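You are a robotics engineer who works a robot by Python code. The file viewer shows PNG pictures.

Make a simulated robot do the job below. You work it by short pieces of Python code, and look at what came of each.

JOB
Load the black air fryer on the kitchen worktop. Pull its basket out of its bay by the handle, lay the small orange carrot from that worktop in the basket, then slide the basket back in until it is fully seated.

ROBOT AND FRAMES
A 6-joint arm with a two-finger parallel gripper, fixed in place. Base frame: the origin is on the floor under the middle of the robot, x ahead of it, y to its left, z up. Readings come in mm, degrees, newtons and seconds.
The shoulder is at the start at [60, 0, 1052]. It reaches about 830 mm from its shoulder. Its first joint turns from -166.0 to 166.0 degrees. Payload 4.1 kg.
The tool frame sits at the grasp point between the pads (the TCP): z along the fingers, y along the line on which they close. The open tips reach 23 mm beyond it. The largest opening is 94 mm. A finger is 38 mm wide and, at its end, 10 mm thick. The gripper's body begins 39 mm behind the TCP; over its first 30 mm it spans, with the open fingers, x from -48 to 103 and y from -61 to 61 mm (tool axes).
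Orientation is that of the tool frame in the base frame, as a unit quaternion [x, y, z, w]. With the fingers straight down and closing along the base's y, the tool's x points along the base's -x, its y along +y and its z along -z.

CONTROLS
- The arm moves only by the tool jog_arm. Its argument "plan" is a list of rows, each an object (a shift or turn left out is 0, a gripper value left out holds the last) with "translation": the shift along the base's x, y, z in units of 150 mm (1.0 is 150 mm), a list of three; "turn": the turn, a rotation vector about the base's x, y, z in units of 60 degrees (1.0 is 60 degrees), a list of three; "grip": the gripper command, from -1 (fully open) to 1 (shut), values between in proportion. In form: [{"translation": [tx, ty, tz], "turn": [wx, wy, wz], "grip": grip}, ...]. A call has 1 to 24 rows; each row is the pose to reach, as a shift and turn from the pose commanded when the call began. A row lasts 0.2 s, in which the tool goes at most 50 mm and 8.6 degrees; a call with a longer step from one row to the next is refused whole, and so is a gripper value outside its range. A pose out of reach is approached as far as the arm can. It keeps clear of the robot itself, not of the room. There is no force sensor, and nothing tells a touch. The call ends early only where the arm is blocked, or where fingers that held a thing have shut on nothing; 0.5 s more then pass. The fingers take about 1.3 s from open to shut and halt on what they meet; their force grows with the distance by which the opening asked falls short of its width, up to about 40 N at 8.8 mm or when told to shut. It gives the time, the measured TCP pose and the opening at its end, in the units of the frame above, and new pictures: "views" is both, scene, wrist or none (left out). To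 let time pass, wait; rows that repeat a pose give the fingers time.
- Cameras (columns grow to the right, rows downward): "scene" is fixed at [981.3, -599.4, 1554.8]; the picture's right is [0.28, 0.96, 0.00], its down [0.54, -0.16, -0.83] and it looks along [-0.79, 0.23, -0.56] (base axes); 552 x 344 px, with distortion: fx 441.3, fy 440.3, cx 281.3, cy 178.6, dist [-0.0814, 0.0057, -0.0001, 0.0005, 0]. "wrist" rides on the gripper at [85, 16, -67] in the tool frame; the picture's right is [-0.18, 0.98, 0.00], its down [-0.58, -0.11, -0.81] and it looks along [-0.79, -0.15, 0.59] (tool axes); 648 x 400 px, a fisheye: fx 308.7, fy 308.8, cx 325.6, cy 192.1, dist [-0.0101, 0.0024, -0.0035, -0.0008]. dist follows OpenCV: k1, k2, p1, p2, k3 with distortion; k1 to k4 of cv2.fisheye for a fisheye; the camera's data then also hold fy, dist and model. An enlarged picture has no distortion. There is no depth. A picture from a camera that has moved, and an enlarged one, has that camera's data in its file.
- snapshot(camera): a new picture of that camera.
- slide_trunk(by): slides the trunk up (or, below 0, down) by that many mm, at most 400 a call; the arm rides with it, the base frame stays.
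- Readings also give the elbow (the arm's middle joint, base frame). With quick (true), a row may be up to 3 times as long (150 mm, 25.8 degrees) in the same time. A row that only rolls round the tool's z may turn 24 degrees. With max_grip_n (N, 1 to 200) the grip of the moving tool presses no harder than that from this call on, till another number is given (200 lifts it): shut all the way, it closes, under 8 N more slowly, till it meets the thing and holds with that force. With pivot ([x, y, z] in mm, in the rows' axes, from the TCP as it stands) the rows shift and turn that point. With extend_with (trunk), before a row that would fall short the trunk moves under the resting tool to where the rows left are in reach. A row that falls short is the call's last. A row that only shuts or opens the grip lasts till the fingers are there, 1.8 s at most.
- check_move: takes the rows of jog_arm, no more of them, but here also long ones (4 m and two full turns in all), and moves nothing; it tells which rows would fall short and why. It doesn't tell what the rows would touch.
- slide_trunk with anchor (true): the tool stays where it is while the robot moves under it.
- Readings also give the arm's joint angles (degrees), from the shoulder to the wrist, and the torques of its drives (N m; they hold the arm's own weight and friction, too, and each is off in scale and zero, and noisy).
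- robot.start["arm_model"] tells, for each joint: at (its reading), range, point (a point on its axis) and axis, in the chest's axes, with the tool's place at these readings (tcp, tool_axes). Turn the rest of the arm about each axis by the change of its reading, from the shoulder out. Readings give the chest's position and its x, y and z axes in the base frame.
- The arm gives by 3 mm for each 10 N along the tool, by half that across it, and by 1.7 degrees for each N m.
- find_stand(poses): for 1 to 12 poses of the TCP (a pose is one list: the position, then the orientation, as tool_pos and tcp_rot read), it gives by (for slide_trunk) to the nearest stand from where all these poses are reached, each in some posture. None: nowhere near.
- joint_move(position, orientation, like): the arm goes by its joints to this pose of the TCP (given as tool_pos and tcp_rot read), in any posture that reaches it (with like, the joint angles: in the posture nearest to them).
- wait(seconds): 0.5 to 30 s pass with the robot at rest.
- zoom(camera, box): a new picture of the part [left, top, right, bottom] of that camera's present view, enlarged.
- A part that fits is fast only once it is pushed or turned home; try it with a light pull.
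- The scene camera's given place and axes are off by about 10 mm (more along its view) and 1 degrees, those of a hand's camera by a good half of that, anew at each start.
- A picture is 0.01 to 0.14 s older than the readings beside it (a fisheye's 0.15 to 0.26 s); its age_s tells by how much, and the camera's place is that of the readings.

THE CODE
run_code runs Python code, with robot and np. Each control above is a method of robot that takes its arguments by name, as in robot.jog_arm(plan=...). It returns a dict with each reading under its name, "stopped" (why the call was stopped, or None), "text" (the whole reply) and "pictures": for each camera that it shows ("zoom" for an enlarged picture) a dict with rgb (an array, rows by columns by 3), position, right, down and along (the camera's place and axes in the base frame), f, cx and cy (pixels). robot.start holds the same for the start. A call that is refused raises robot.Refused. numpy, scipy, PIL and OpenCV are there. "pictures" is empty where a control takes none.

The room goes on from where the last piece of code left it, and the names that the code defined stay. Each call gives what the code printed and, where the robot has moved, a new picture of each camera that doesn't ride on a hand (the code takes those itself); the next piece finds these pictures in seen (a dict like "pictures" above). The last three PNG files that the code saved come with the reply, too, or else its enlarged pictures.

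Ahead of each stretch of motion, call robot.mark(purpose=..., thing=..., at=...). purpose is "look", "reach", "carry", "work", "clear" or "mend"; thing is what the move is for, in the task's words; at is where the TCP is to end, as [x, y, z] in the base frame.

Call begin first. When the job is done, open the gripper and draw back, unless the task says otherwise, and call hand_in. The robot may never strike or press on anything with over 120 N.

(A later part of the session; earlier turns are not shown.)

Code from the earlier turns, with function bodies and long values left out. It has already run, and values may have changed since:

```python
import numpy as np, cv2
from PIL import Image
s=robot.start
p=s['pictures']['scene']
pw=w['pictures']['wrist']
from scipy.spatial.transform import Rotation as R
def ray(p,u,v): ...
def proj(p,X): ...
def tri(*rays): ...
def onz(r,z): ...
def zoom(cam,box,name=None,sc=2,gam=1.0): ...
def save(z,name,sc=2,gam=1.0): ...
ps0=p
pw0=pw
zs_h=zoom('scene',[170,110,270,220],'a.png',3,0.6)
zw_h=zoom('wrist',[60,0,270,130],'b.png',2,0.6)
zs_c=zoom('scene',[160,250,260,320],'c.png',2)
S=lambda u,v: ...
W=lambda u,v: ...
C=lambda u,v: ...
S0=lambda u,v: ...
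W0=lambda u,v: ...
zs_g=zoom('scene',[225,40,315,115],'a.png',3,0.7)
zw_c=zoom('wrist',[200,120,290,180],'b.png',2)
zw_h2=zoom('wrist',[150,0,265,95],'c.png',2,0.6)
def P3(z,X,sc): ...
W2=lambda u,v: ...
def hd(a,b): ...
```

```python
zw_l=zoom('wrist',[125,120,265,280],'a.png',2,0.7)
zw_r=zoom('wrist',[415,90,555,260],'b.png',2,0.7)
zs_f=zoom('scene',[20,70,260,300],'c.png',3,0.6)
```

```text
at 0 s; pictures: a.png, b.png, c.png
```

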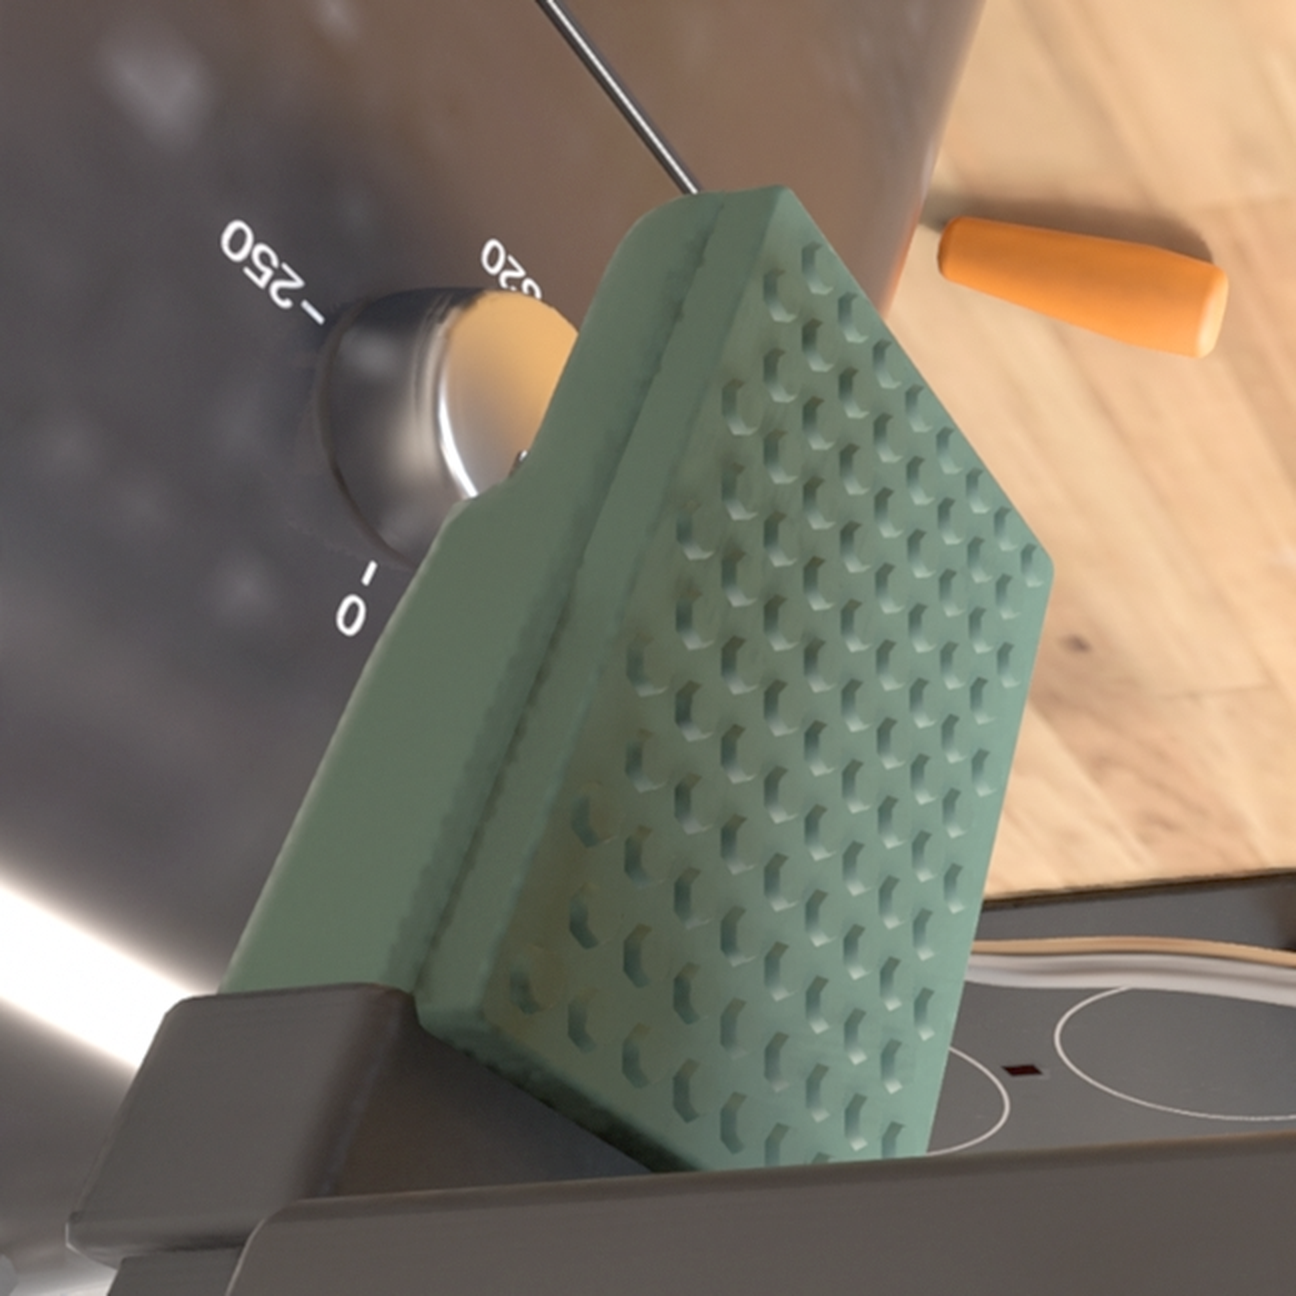

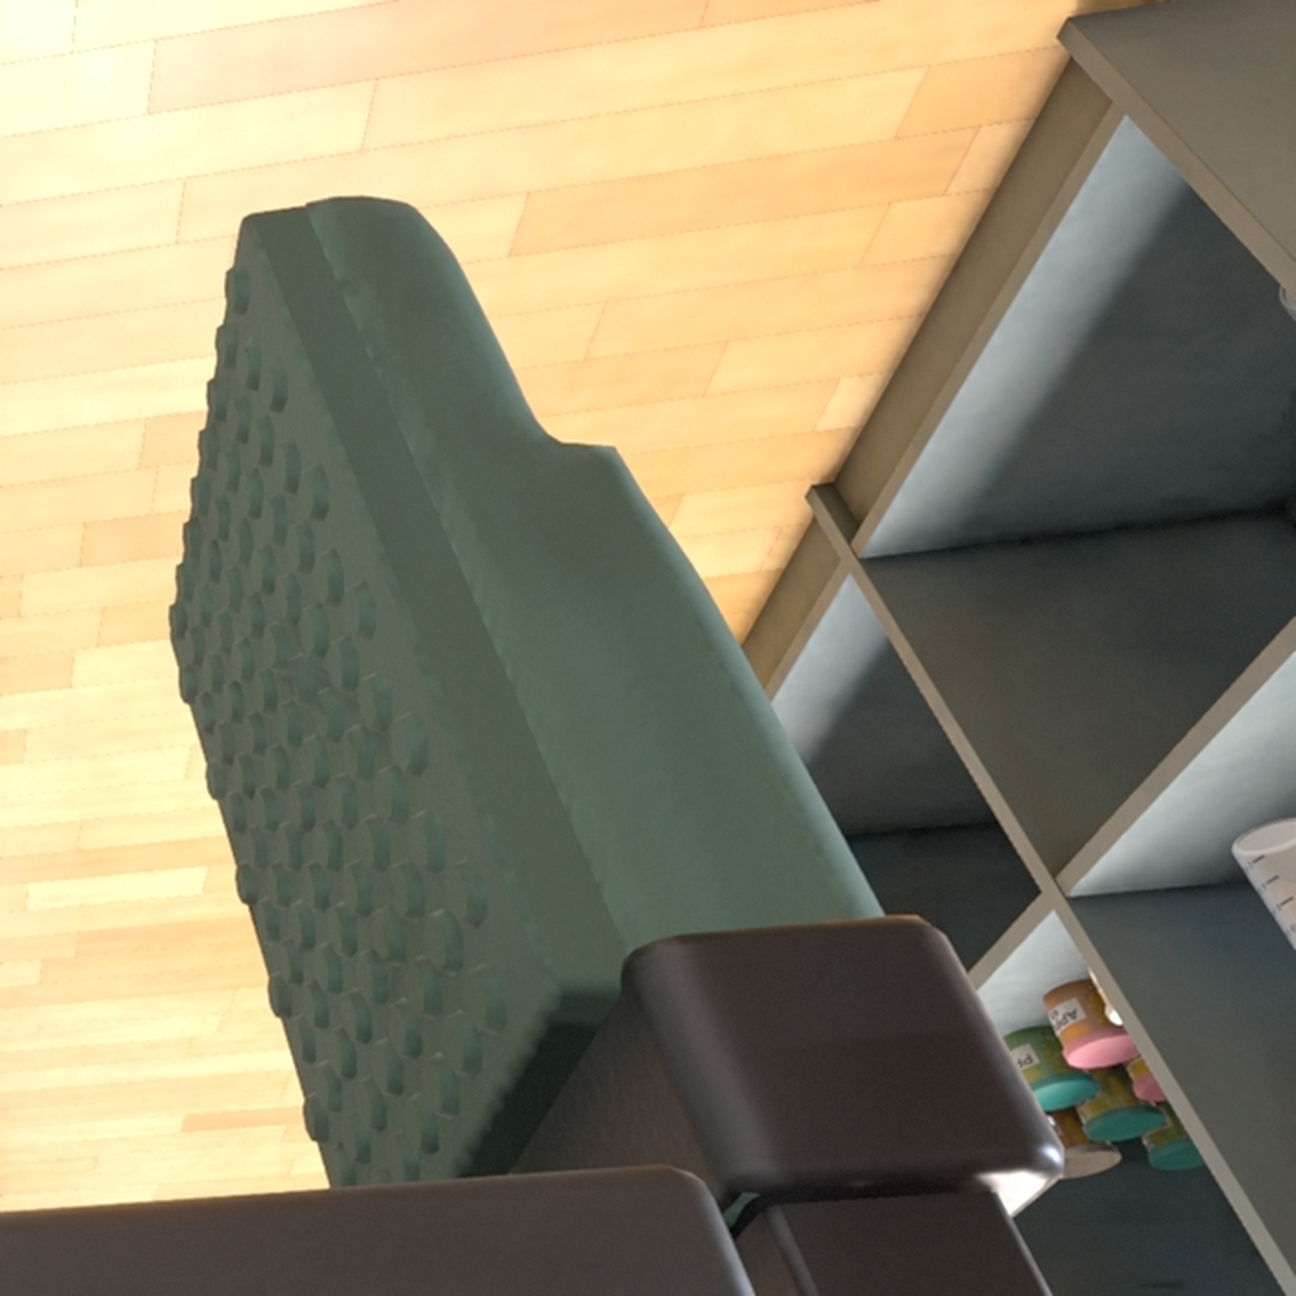

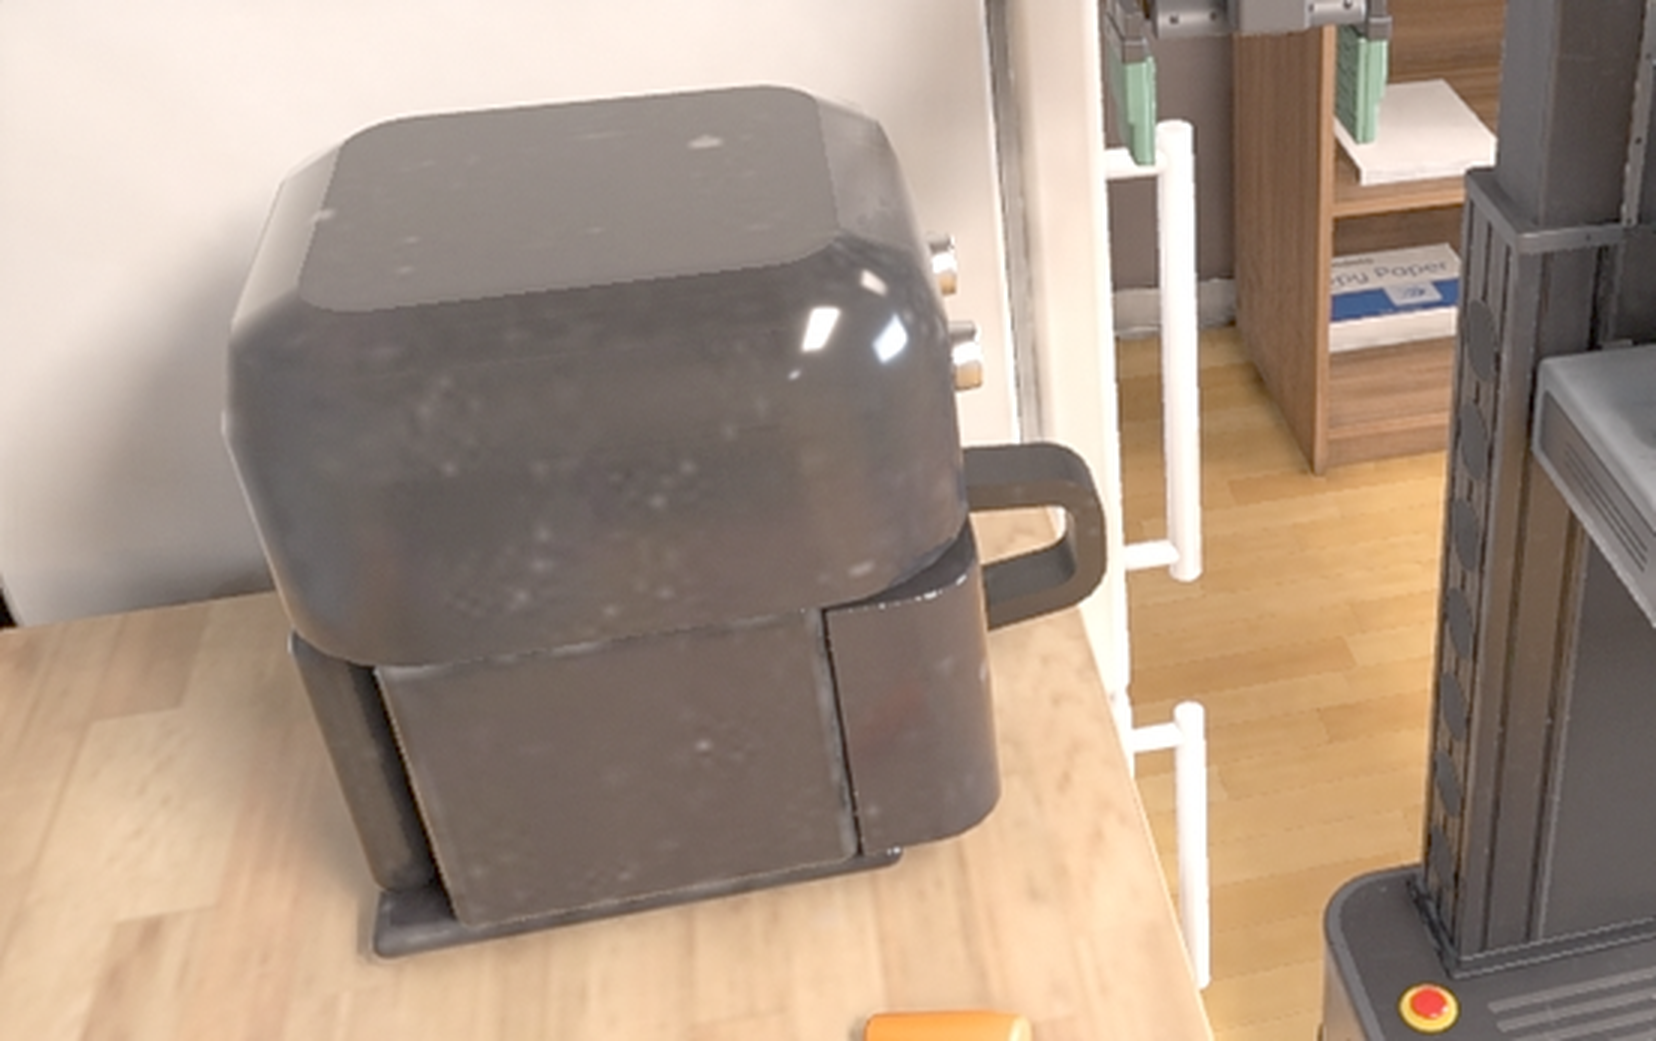

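```python
from scipy.optimize import least_squares
T0=(np.array(s['tool_pos']),R.from_quat(s['tcp_rot']))
def px(u,v,sc): return np.array([(u+.5)/sc-.5,(v+.5)/sc-.5])
def corr(p,c,T=None):
    q=dict(p)
    if T is None: dp=c[0:3];dr=R.from_rotvec(np.radians(c[3:6]))
    else: dp=T[1].apply(c[6:9]);dr=R.from_rotvec(T[1].apply(np.radians(c[9:12])))
    q['position']=p['position']+dp
    for k in('right','down','along'): q[k]=dr.apply(p[k])
    return q
# known tool points: (pic,T cam or None,T tool,sx,y,pix)
known=[(zs_g,None,T0,-1,-47.1,px(528,890,3)),(zs_g,None,T0,-1,47.1,px(1158,826,3)),(zs_g,None,T0,1,47.1,px(1087,733,3)),
 (zw_l,T0,T0,1,-47.1,px(788,184,2)),(zw_l,T0,T0,-1,-47.1,px(1056,568,2)),(zw_r,T0,T0,1,47.1,px(243,214,2)),(zw_r,T0,T0,-1,47.1,px(174,630,2))]
obs={'thick':[(zs_c,None,px(628,530,2)),(zw_c,T0,px(884,715,2))],
 'thin':[(zs_c,None,px(290,505,2)),(zw_c,T0,px(355,590,2))],
 'k1':[(zs_h,None,px(655,160,3)),(zw_h,T0,px(592,848,2))],
 'k2':[(zs_h,None,px(710,355,3)),(zw_l,T0,px(522,415,2))]}
# lines: vertical lines in the scene picture (pic,T,p1,p2,dir)
lines=[(zs_h,None,px(1136,0,3),px(1156,820,3),'z'),(zs_h,None,px(1471,60,3),px(1459,610,3),'z'),
 (zw_r,T0,px(1113,105,2),px(853,540,2),'w'),
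 (zs_c,None,px(885,0,2),px(1100,690,2),'c'),(zw_h,T0,px(1036,0,2),px(1295,780,2),'c')]
def solve():
    names=list(obs)
    X0=[tri(*[ray(p,*u) for p,T,u in obs[n]])[0] for n in names]
    def res(v):
        c=v[:12];hw,tz,dy,cy,cz,ca=v[12:18];X=v[18:].reshape(-1,3)
        r=list(c/np.array([8,8,8,.7,.7,.7,4,4,4,.45,.45,.45]))+[(hw-18)/1.5,(tz-22.5)/.7,(dy-.3)/.5,(ca)/3,(cy+480)/100,(cz-915)/100]
        for p,Tc,T,sx,y,u in known:
            q=corr(p,c,Tc);Y=T[0]+T[1].apply([sx*hw,y+np.sign(y)*dy,tz]);o,d=ray(q,*u)
            r+=list(np.cross(Y-o,d)/(0.35 if Tc else 1.0))
        for n,Y in zip(names,X):
            for p,T,u in obs[n]:
                o,d=ray(corr(p,c,T),*u);r+=list(np.cross(Y-o,d)/1.0)
        for p,T,a,b,k in lines:
            q=corr(p,c,T);o,d1=ray(q,*a);_,d2=ray(q,*b);n=np.cross(d1,d2);n/=np.linalg.norm(n)
            if k=='z': r.append(n[2]/np.radians(.3))
            if k=='c':
                for x in (100,480): r.append(n@(np.array([x,cy+np.radians(ca)*(x-300),cz])-o)/1.5)
        return np.array(r)
    sol=least_squares(res,np.r_[np.zeros(12),18,22.5,0,-480,915,0,np.ravel(X0)])
    v=sol.x;print('cost',sol.cost,'\ncal',v[:12].round(2),v[12:18].round(1))
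    for n,Y in zip(names,v[18:].reshape(-1,3)): print(n,Y.round(1))
    return v[:12]
cal=solve()
def RY(p,T,u,v,sc): return ray(corr(p,cal,T),*px(u,v,sc))
def onp(r,i,val): o,d=r;return (o+d*(val-o[i])/d[i]).round(1)
for z in (1035,1045,1055,1065):
    print(z,[onz(RY(zw_h2,T0,*a,2),z) for a in[(293,782),(508,1098),(700,684),(880,1015)]],'| scene',[onz(RY(zs_h,None,*a,3),z) for a in[(680,553),(850,543),(686,640),(880,624)]])
```

```text
cost 3.869129976372692 
cal [-0.74 -1.8   4.45  0.86  0.5   0.49  4.24  2.12  1.68  0.03  0.29  0.17] [ 1.820e+01  2.250e+01  1.000e-01 -4.792e+02  9.133e+02 -1.000e-01]
thick [ 435.7 -558.   928.8]
thin [ 407.4 -618.7  922.7]
k1 [ 144.2 -530.8 1141.6]
k2 [ 232.8 -531.5 1140.9]
1035 [array([ 178.5, -557.1, 1035. ]), array([ 217. , -557.5, 1035. ]), array([ 177.5, -508. , 1035. ]), array([ 215.4, -507.6, 1035. ])] | scene [array([ 137.7, -533.3, 1035. ]), array([ 143.5, -493.8, 1035. ]), array([ 175.4, -537. , 1035. ]), array([ 180.2, -492.9, 1035. ])]
1045 [array([ 175., -550., 1045.]), array([ 211.9, -550.4, 1045. ]), array([ 174. , -502.9, 1045. ]), array([ 210.4, -502.5, 1045. ])] | scene [array([ 153.7, -534.6, 1045. ]), array([ 159.5, -495.8, 1045. ]), array([ 190.8, -538.2, 1045. ]), array([ 195.5, -495. , 1045. ])]
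1055 [array([ 171.5, -543. , 1055. ]), array([ 206.9, -543.3, 1055. ]), array([ 170.5, -497.7, 1055. ]), array([ 205.4, -497.4, 1055. ])] | scene [array([ 169.8, -535.9, 1055. ]), array([ 175.5, -497.9, 1055. ]), array([ 206.2, -539.4, 1055. ]), array([ 210.7, -497.1, 1055. ])]
1065 [array([ 167.9, -535.9, 1065. ]), array([ 201.8, -536.2, 1065. ]), array([ 167. , -492.5, 1065. ]), array([ 200.5, -492.2, 1065. ])] | scene [array([ 185.9, -537.2, 1065. ]), array([ 191.4, -499.9, 1065. ]), array([ 221.5, -540.7, 1065. ]), array([ 226. , -499.1, 1065. ])]
at 0 s; pictures: none, as the robot has not moved
```

```python
for a in [(686,640),(880,624),(930,635),(968,668),(985,715),(988,810),(975,850),(940,885),(900,903),(732,950),(692,695),(890,683),(915,710),(921,815),(895,848),(725,893)]:
    print(a,onp(RY(zs_h,None,*a,3),0,207))
print('wrist near side')
for a in [(293,782),(700,684),(860,628),(975,545),(1047,398),(960,364),(575,425),(527,478),(910,435)]:
    print(a,onp(RY(zw_h2,T0,*a,2),0,171.5))
print('fryer base',[onz(RY(zs_f,None,*a,3),915) for a in [(385,958),(895,866)]])
print('side',[onp(RY(zs_f,None,*a,3),0,305) for a in [(828,610),(862,853),(378,670),(462,922)]])
for z in (1200,1215,1230): print('top',[onz(RY(zs_f,None,*a,3),z) for a in [(400,118),(770,86),(360,312),(780,266),(825,160)]])
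print('basket front',[onp(RY(zw_h,T0,*a,2),1,-543) for a in [(440,335),(1012,1095),(790,190),(1000,608)]])
print('wall',[onz(RY(zs_f,None,*a,3),915) for a in [(20,628),(270,590),(1040,510)]])
```

```text
(686, 640) [ 207.  -539.5 1055.6]
(880, 624) [ 207.  -496.5 1052.6]
(930, 635) [ 207.  -485.5 1047.7]
(968, 668) [ 207.  -477.3 1037.4]
(985, 715) [ 207.  -474.  1023.9]
(988, 810) [ 207.  -474.5  997.3]
(975, 850) [ 207.  -478.1  986.5]
(940, 885) [ 207.  -486.8  978. ]
(900, 903) [ 207.  -496.4  974.6]
(732, 950) [ 207.  -536.2  968.7]
(692, 695) [ 207.  -539.4 1040.9]
(890, 683) [ 207.  -495.2 1036.4]
(915, 710) [ 207.  -490.  1028.1]
(921, 815) [ 207.  -490.2  998.8]
(895, 848) [ 207.  -496.7  990.6]
(725, 893) [ 207.  -536.5  985.3]
wrist near side
(293, 782) [ 171.5 -543.1 1054.9]
(700, 684) [ 171.5 -499.1 1052.2]
(860, 628) [ 171.5 -483.5 1046.9]
(975, 545) [ 171.5 -474.6 1032.1]
(1047, 398) [ 171.5 -474.4  993.8]
(960, 364) [ 171.5 -489.   975.6]
(575, 425) [ 171.5 -542.5  964.9]
(527, 478) [ 171.5 -543.6  980.3]
(910, 435) [ 171.5 -490.5  995.6]
fryer base [array([ 302.5, -820.5,  915. ]), array([ 304.2, -598.1,  915. ])]
side [array([ 305. , -610.3, 1067.8]), array([ 305. , -612. ,  927.6]), array([ 305. , -785.9, 1072.2]), array([ 305. , -785.1,  930.2])]
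top [array([  43.7, -773. , 1200. ]), array([  45.3, -602.6, 1200. ]), array([ 244.6, -768.5, 1200. ]), array([ 245.4, -608.9, 1200. ]), array([ 142.5, -583.2, 1200. ])]
top [array([  82.8, -765.8, 1215. ]), array([  84.4, -602.6, 1215. ]), array([ 275.4, -761.5, 1215. ]), array([ 276.1, -608.6, 1215. ]), array([ 177.5, -584. , 1215. ])]
top [array([ 121.9, -758.6, 1230. ]), array([ 123.4, -602.5, 1230. ]), array([ 306.1, -754.5, 1230. ]), array([ 306.8, -608.3, 1230. ]), array([ 212.5, -584.7, 1230. ])]
basket front [array([  91.4, -543. , 1079.4]), array([ 252.6, -543. , 1080.7]), array([  88.6, -543. ,  942.8]), array([ 176.6, -543. ,  943.3])]
wall [array([   -1.5, -1035.1,   915. ]), array([  -4.1, -911. ,  915. ]), array([  27.3, -483.8,  915. ])]
at 0 s; pictures: none, as the robot has not moved
```

```python
from scipy.spatial.transform import Slerp
def ori(head,tilt=0,roll=0):
    # head: heading of tool x (deg); tilt: fingers lean away from tool x side
    return R.from_euler('z',head-180,degrees=True)*R.from_quat([0,1,0,0])*R.from_euler('y',-tilt,degrees=True)*R.from_euler('x',roll,degrees=True)
cmd=[np.array(s['tool_pos']),R.from_quat(s['tcp_rot'])]
def g(wd): return float(np.clip(1-2*wd/94.,-1,1))
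def rows(poses):
    out=[]
    for P in poses:
        r={'translation':((np.array(P[0])-cmd[0])/150).tolist(),'turn':(np.degrees((P[1]*cmd[1].inv()).as_rotvec())/60).tolist()}
        if len(P)>2 and P[2] is not None: r['grip']=P[2]
        out.append(r)
    return out
def ease(n):
    v=np.minimum(1,np.minimum(np.arange(n)+1,n-np.arange(n))/2.5);return np.cumsum(v)/v.sum()
def bez(pts,t):
    pts=[np.array(q,float) for q in pts]
    while len(pts)>1: pts=[a*(1-t)+b*t for a,b in zip(pts,pts[1:])]
    return pts[0]
def path(pts,rot=None,n=8,grip=None):
    rot=rot if rot is not None else cmd[1]
    sl=Slerp([0,1],R.concatenate([cmd[1],rot]))
    return [(bez([cmd[0]]+list(pts),t),sl(min(t,1)),grip) for t in ease(n)]
def go(poses,**kw):
    global last,TT
    last=robot.jog_arm(plan=rows(poses),**kw)
    cmd[0]=np.array(poses[-1][0],float);cmd[1]=poses[-1][1]
    TT=(np.array(last['tool_pos']),R.from_quat(last['tcp_rot']))
    print(last['text']);print('stopped',last['stopped'],'err',(TT[0]-cmd[0]).round(1),np.degrees((TT[1]*cmd[1].inv()).as_rotvec()).round(2))
    return last
Rh=ori(90,28);print(Rh.as_matrix().T.round(2))
print(robot.check_move(plan=rows([([189,-450,1084],Rh),([189,-485,1018],Rh),([189,-385,1018],Rh),([189,-325,1018],Rh),([189,-285,1018],Rh),([189,-260,1090],Rh),([422,-585,1050],ori(65)),([422,-585,940],ori(65)),([170,-460,1130],ori(0)),([170,-460,965],ori(0))]))['text'])
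```

```text
[[-0.    0.88 -0.47]
 [ 1.    0.    0.  ]
 [ 0.   -0.47 -0.88]]
would fall short: row 7, 8, 9 (row 7: the arm is stretched; short by 52.0 mm and 6.0 degrees; another posture of the arm reaches the last pose; with extend_with the robot looks for a place from which the rows are in reach)
at 0 s; pictures: scene
```

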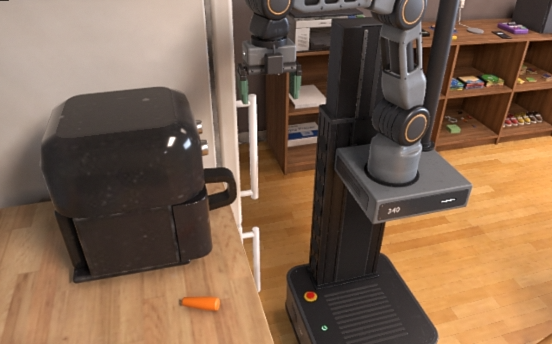

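```python
G=np.array([189.3,-485,1018.]); zt=Rh.apply([0,0,1])
pre=G-zt*75
robot.mark(purpose='reach',thing='basket handle',at=G.tolist())
go(path([pre-zt*70],Rh,1)[:0]+path([pre-zt*70,pre],Rh,15,g(66)),views='wrist')
T1=TT;pw1=last['pictures']['wrist'];save(pw1,'a.png',2,0.6)
zs_g1=zoom('scene',[190,90,310,215],'b.png',3,0.6)
```

```text
time: 3.5
tool_pos: [189.2, -449.0, 1084.6]
tcp_rot: [0.685, 0.688, -0.171, 0.17]
width: 66.2
joint angles: [70.5, 6.3, 0.0, 110.1, -14.9, 38.0, 29.0]
joint torques: [-0.27, -10.83, -0.14, -8.2, -0.22, -0.59, -0.13]
elbow: [81.0, -69.4, 1357.2]
joints allow a turn about the tool's z of: [140.0, -200.0]
trunk travel left (down, up): [-482.0, 108.0]
chest position: [-1.0, -0.1, 1051.6]
chest axes: [[1.0, 0.0, 0.0], [0.0, 1.0, 0.0], [0.0, 0.0, 1.0]]
stopped None err [-0.1  0.8  0.4] [0.1  0.14 0.22]
at 4 s; pictures: scene, a.png, b.png
```

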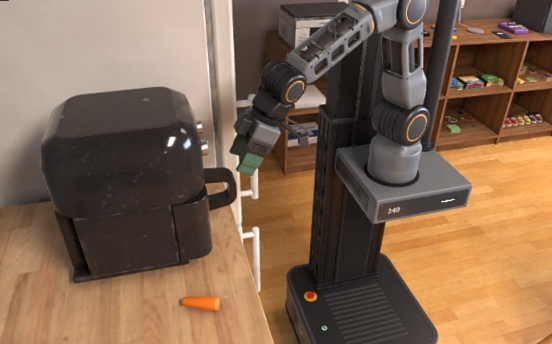

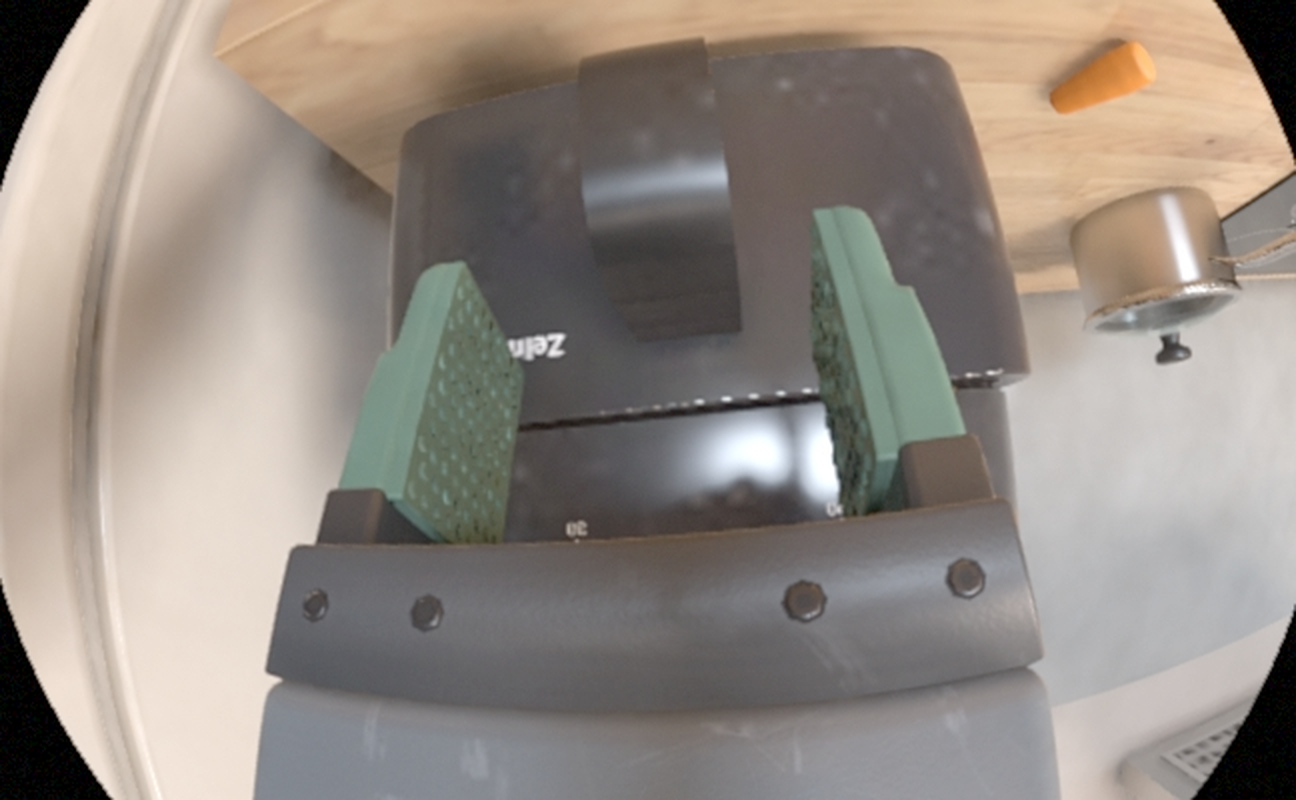

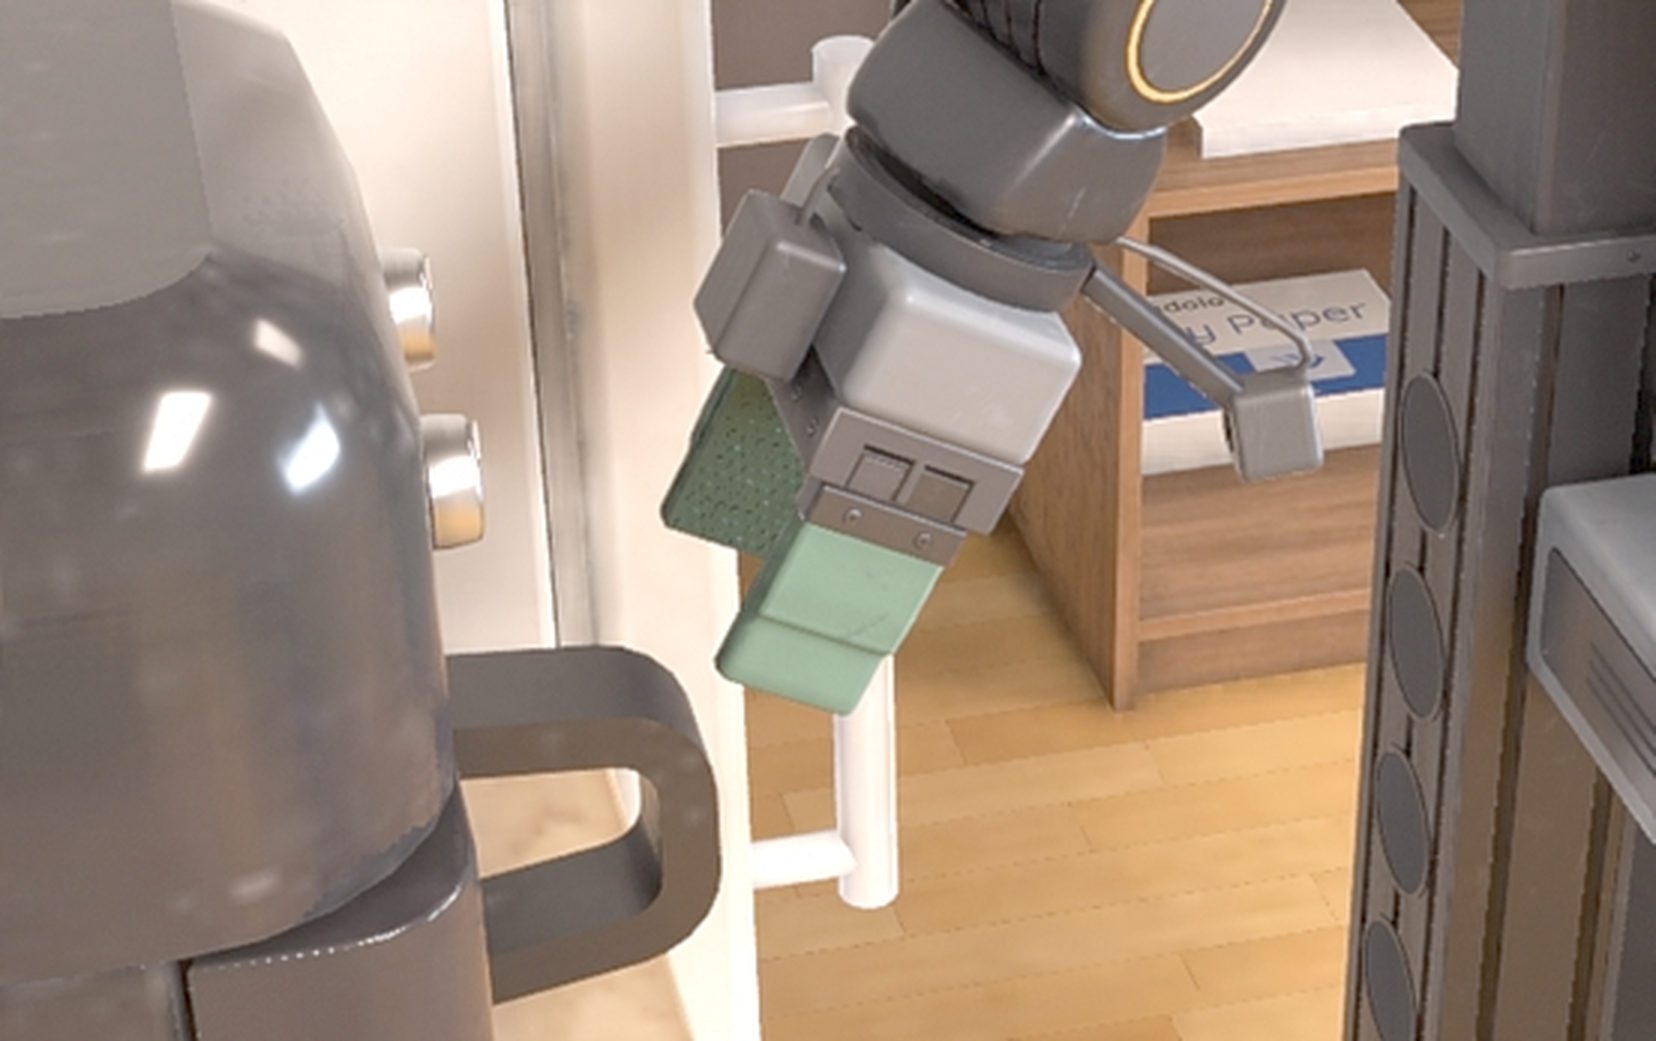

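```python
zw1_h=zoom('wrist',[240,10,420,200],'a.png',2,0.5)
zw1_c=zoom('wrist',[510,5,595,75],'b.png',2,0.9)
q=corr(zw1_h,cal,T1)
for X in [[171.5,-543,1055],[207,-543.3,1055],[171.5,-474.4,994],[207,-474.4,994]]: print(P3(q,X,2))
q=corr(zw1_c,cal,T1)
for X in [[435.7,-558,928.8],[407.4,-618.7,922.7]]: print(P3(q,X,2))
q=corr(zs_g1,cal)
for X in [[-18,-33,22.5],[-18,43,22.5],[18,43,22.5]]: print(P3(q,T1[0]+T1[1].apply(X),3))
```

```text
[ 568.6 1145. ]
[ 873.2 1109.8]
[360.7 284.7]
[777.5 204.3]
[763.8 599.2]
[190.4 937.4]
[666.5 537.4]
[723.7 689. ]
[851.4 727.5]
at 4 s; pictures: a.png, b.png
```

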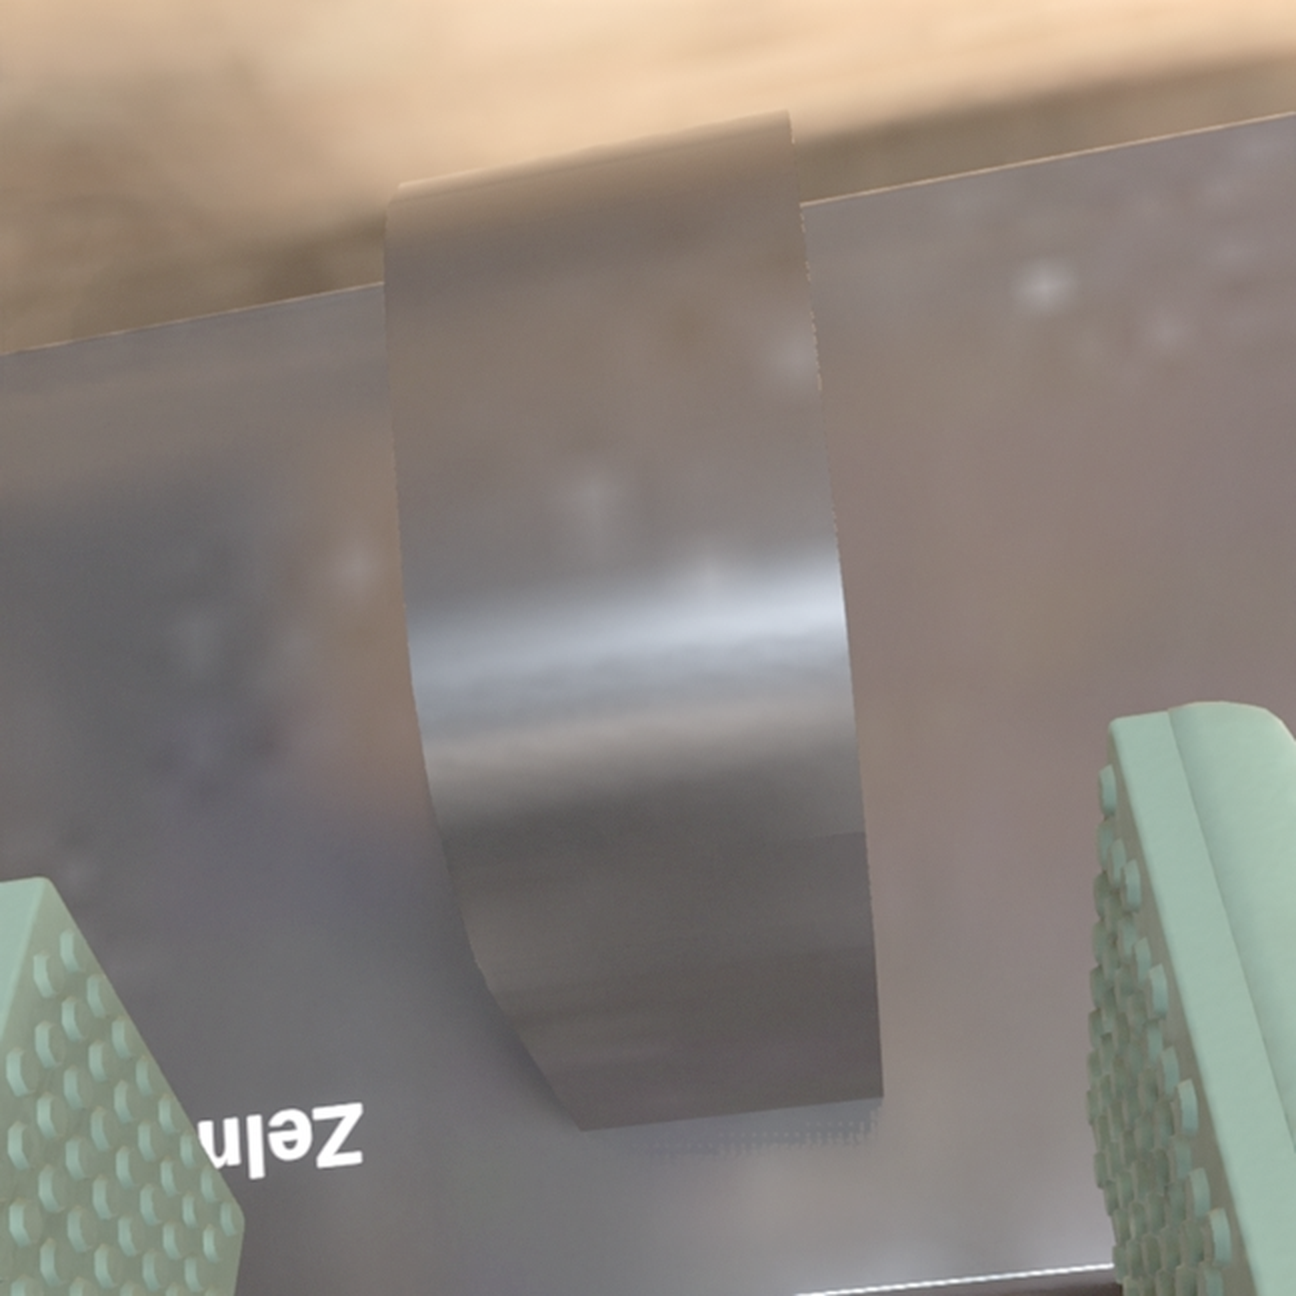

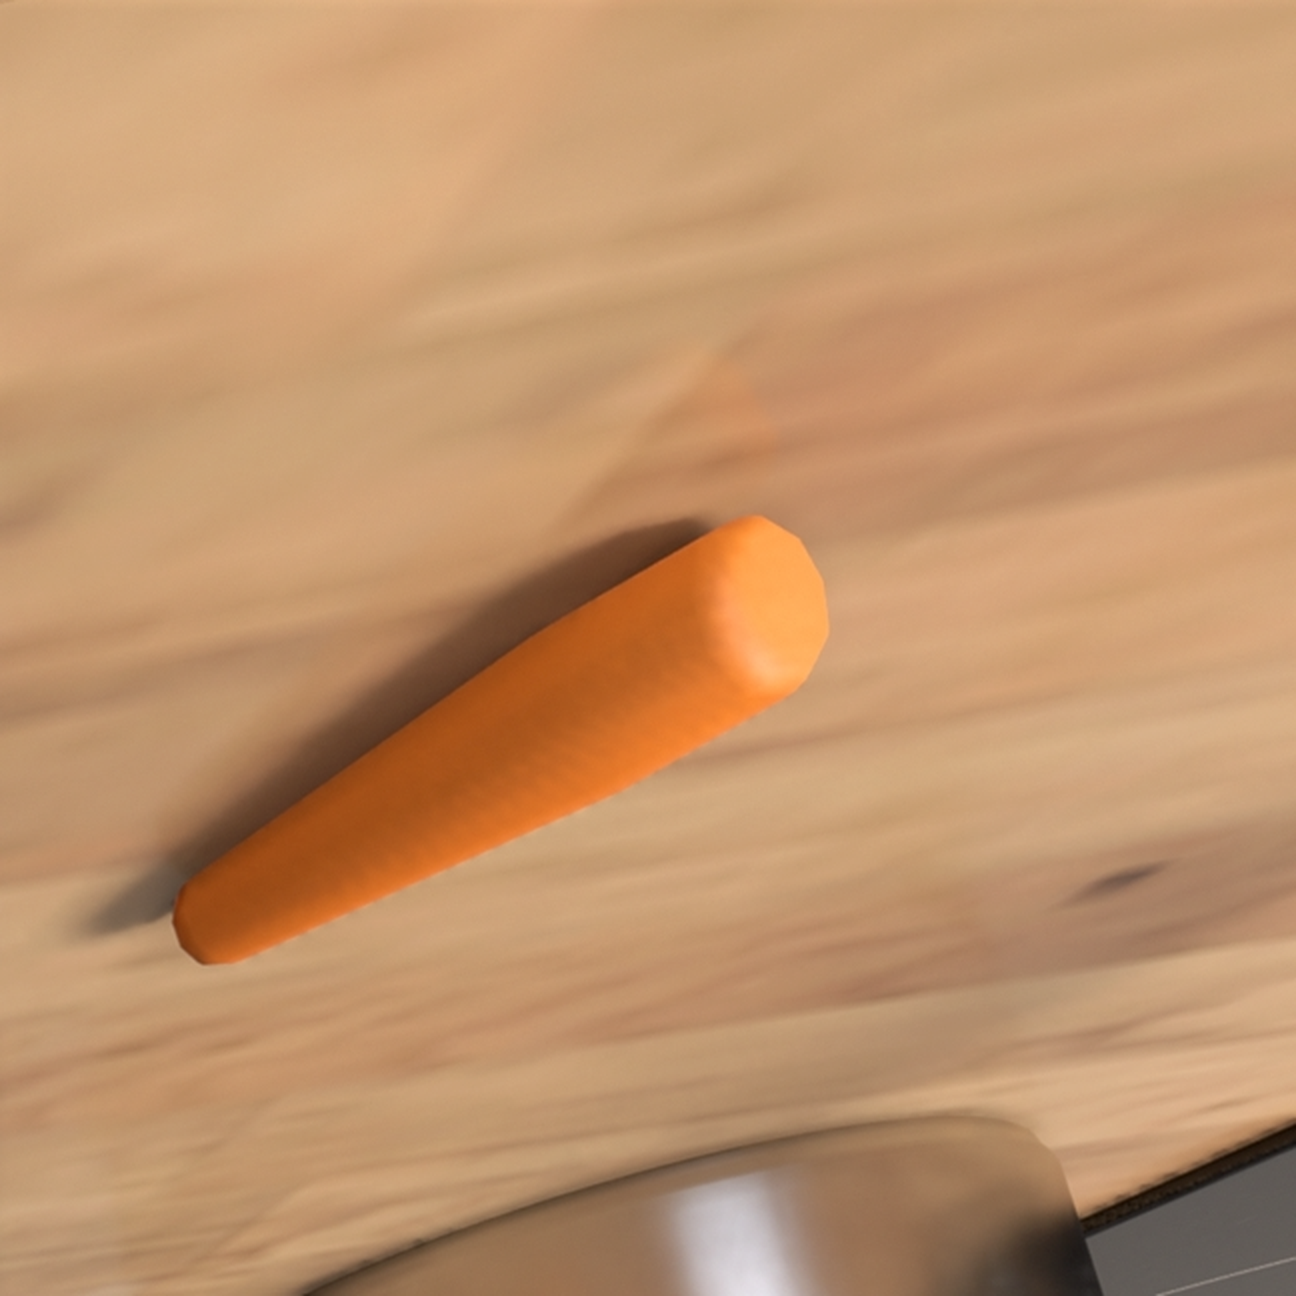

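```python
obs['thick'].append((zw1_c,T1,px(778,598,2)));obs['thin'].append((zw1_c,T1,px(203,925,2)))
obs['r1']=[(zw_h2,T0,px(293,782,2)),(zw1_h,T1,px(583,1131,2))]
obs['r2']=[(zw_h2,T0,px(508,1098,2)),(zw1_h,T1,px(883,1097,2))]
obs['Z']=[(zw_h2,T0,px(87,492,2)),(zw1_h,T1,px(361,1164,2))]
obs['knot']=[(zw_l,T0,px(1076,643,2)),(zw1_c,T1,px(1122,880,2))]
known+=[(zs_g1,None,T1,-1,-33.1,px(660,520,3)),(zs_g1,None,T1,-1,42,px(714,675,3)),(zs_g1,None,T1,1,42,px(850,718,3)),
 (zw1_h,T1,T1,1,-33.1,px(47,877,2)),(zw1_h,T1,T1,-1,-33.1,px(246,1218,2)),(zw1_h,T1,T1,1,33.1,px(1110,719,2))]
cal=solve()
for nm,p_,T_,a,b,z in [('top edge',zw_h,T0,(440,335),(1012,1095),1078),('bottom edge',zw_h,T0,(790,190),(1000,608),935),('bottom edge1',zw1_h,T1,(0,355),(1295,113),935),('handle near',zw_h2,T0,(293,782),(508,1098),1053)]:
    A,B=onz(RY(p_,T_,*a,2),z),onz(RY(p_,T_,*b,2),z);print(nm,A,B,hd(A,B))
A,B=[onz(RY(zs_f,None,*a,3),915) for a in [(385,958),(895,866)]];print(A,B,hd(A,B))
print([onp(RY(zw1_h,T1,*a,2),1,-476) for a in[(385,285),(803,205),(411,680),(848,630)]])
for a in [(686,640),(985,715),(988,810)]: print(onp(RY(zs_h,None,*a,3),0,208))
```

```text
cost 13.101554341805748 
cal [ 3.41 -1.32 11.42  0.94  0.09  0.66  5.2   1.39  1.62 -0.07  0.08 -0.13] [ 1.850e+01  2.290e+01  3.000e-01 -4.789e+02  9.114e+02  2.000e-01]
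thick [ 439.8 -558.   927.3]
thin [ 411.6 -619.1  920.5]
k1 [ 145.2 -532.  1140.1]
k2 [ 234.5 -532.3 1139.9]
r1 [ 173.1 -544.2 1053.4]
r2 [ 208.5 -544.2 1053.7]
Z [ 146.  -544.  1054.4]
knot [ 588.7 -662.4  914. ]
top edge [  92.1 -544.3 1078. ] [ 255.7 -544.9 1078. ] -0.21
bottom edge [  89.9 -546.8  935. ] [ 180.  -546.7  935. ] 0.06
bottom edge1 [ 100.8 -549.7  935. ] [ 271.6 -549.9  935. ] -0.07
handle near [ 173.  -544.3 1053. ] [ 208.8 -544.6 1053. ] -0.48
[ 310.  -821.6  915. ] [ 310.7 -598.6  915. ] 89.82
[array([ 173. , -476. ,  993.1]), array([ 209., -476.,  993.]), array([ 172.9, -476. , 1029.3]), array([ 208.8, -476. , 1030.8])]
[ 208.  -540.  1052.8]
[ 208.  -473.9 1021. ]
[ 208.  -474.3  993.9]
at 4 s; pictures: none, as the robot has not moved
```

```python
G=np.array([190.9,-485.5,1016.])
robot.mark(purpose='reach',thing='basket handle',at=G.tolist())
go(path([G],Rh,6)+[(G,Rh,1.0)],views='wrist')
T2=TT;pw2=last['pictures']['wrist'];save(pw2,'a.png',2,0.6)
zs_2=zoom('scene',[20,70,260,300],'b.png',3,0.6)
```

```text
time: 6.2
tool_pos: [190.2, -484.3, 1016.2]
tcp_rot: [0.686, 0.686, -0.171, 0.171]
width: 36.0
joint angles: [72.0, 17.2, 0.0, 108.3, -17.5, 28.8, 31.4]
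joint torques: [-0.64, -12.89, -0.12, -7.78, -0.12, -0.8, -0.15]
elbow: [98.4, -121.8, 1336.7]
joints allow a turn about the tool's z of: [140.0, -200.0]
trunk travel left (down, up): [-482.0, 108.0]
chest position: [-1.2, -0.1, 1051.6]
chest axes: [[1.0, -0.0002, 0.0002], [0.0002, 1.0, 0.0], [-0.0002, 0.0, 1.0]]
stopped None err [-0.7  1.2  0.2] [ 0.01  0.   -0.  ]
at 6 s; pictures: scene, a.png, b.png
```

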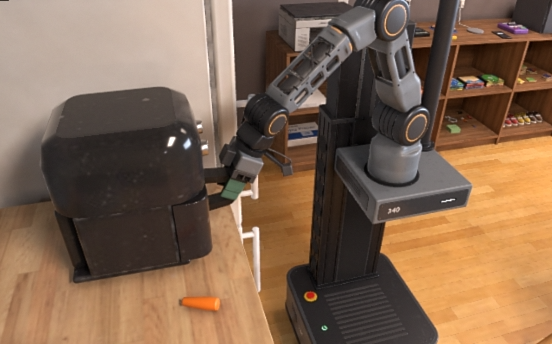

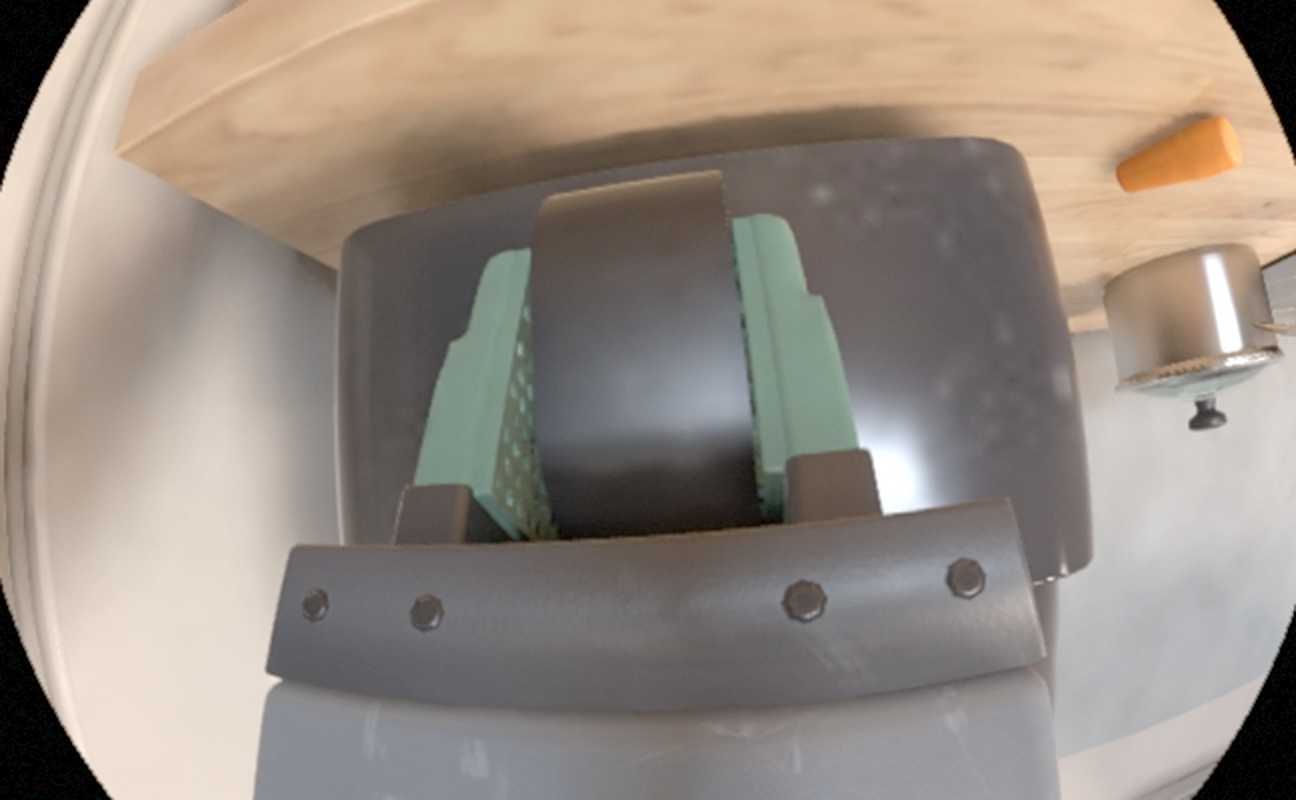

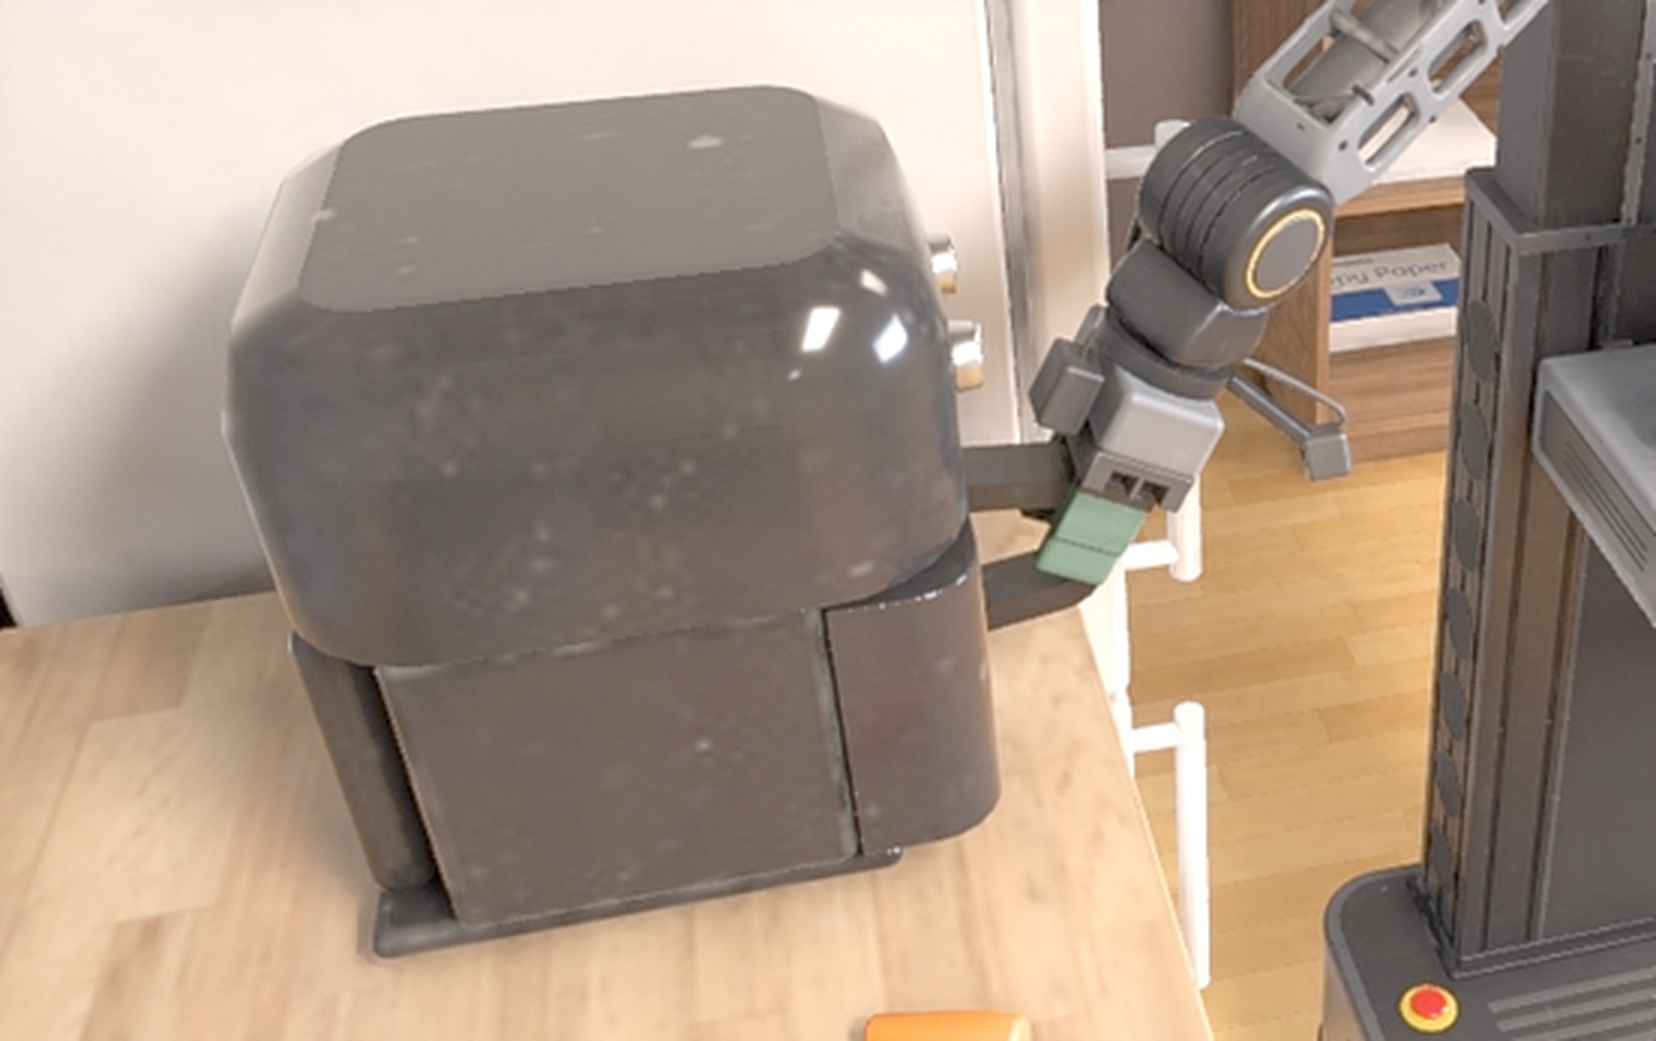

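```python
seam0=zoom('scene',[150,185,240,275]); seam0b=zoom('scene',[50,205,140,290])
robot.mark(purpose='work',thing='basket',at=(G+[0,110,0]).tolist())
go(path([G+[0,110,0]],Rh,12),views='wrist')
T3=TT;pw3=last['pictures']['wrist'];save(pw3,'a.png',2,0.6)
zs_3=zoom('scene',[20,70,260,300],'b.png',3,0.6)
zs_3b=zoom('scene',[160,150,290,275],'c.png',3,0.5)
```

```text
time: 9.0
tool_pos: [190.5, -373.8, 1016.9]
tcp_rot: [0.686, 0.687, -0.171, 0.171]
width: 36.0
joint angles: [65.9, 0.5, 0.0, 129.9, -26.0, 26.0, 45.3]
joint torques: [-1.02, -8.52, -0.07, -7.12, -0.19, -0.73, -0.13]
elbow: [76.1, -38.4, 1365.4]
joints allow a turn about the tool's z of: [120.0, -210.0]
trunk travel left (down, up): [-482.0, 108.0]
chest position: [-1.4, -0.1, 1051.6]
chest axes: [[1.0, -0.0001, 0.0004], [0.0001, 1.0, 0.0], [-0.0004, 0.0, 1.0]]
stopped None err [-0.4  1.7  0.9] [0.03 0.02 0.08]
at 9 s; pictures: scene, a.png, b.png, c.png
```

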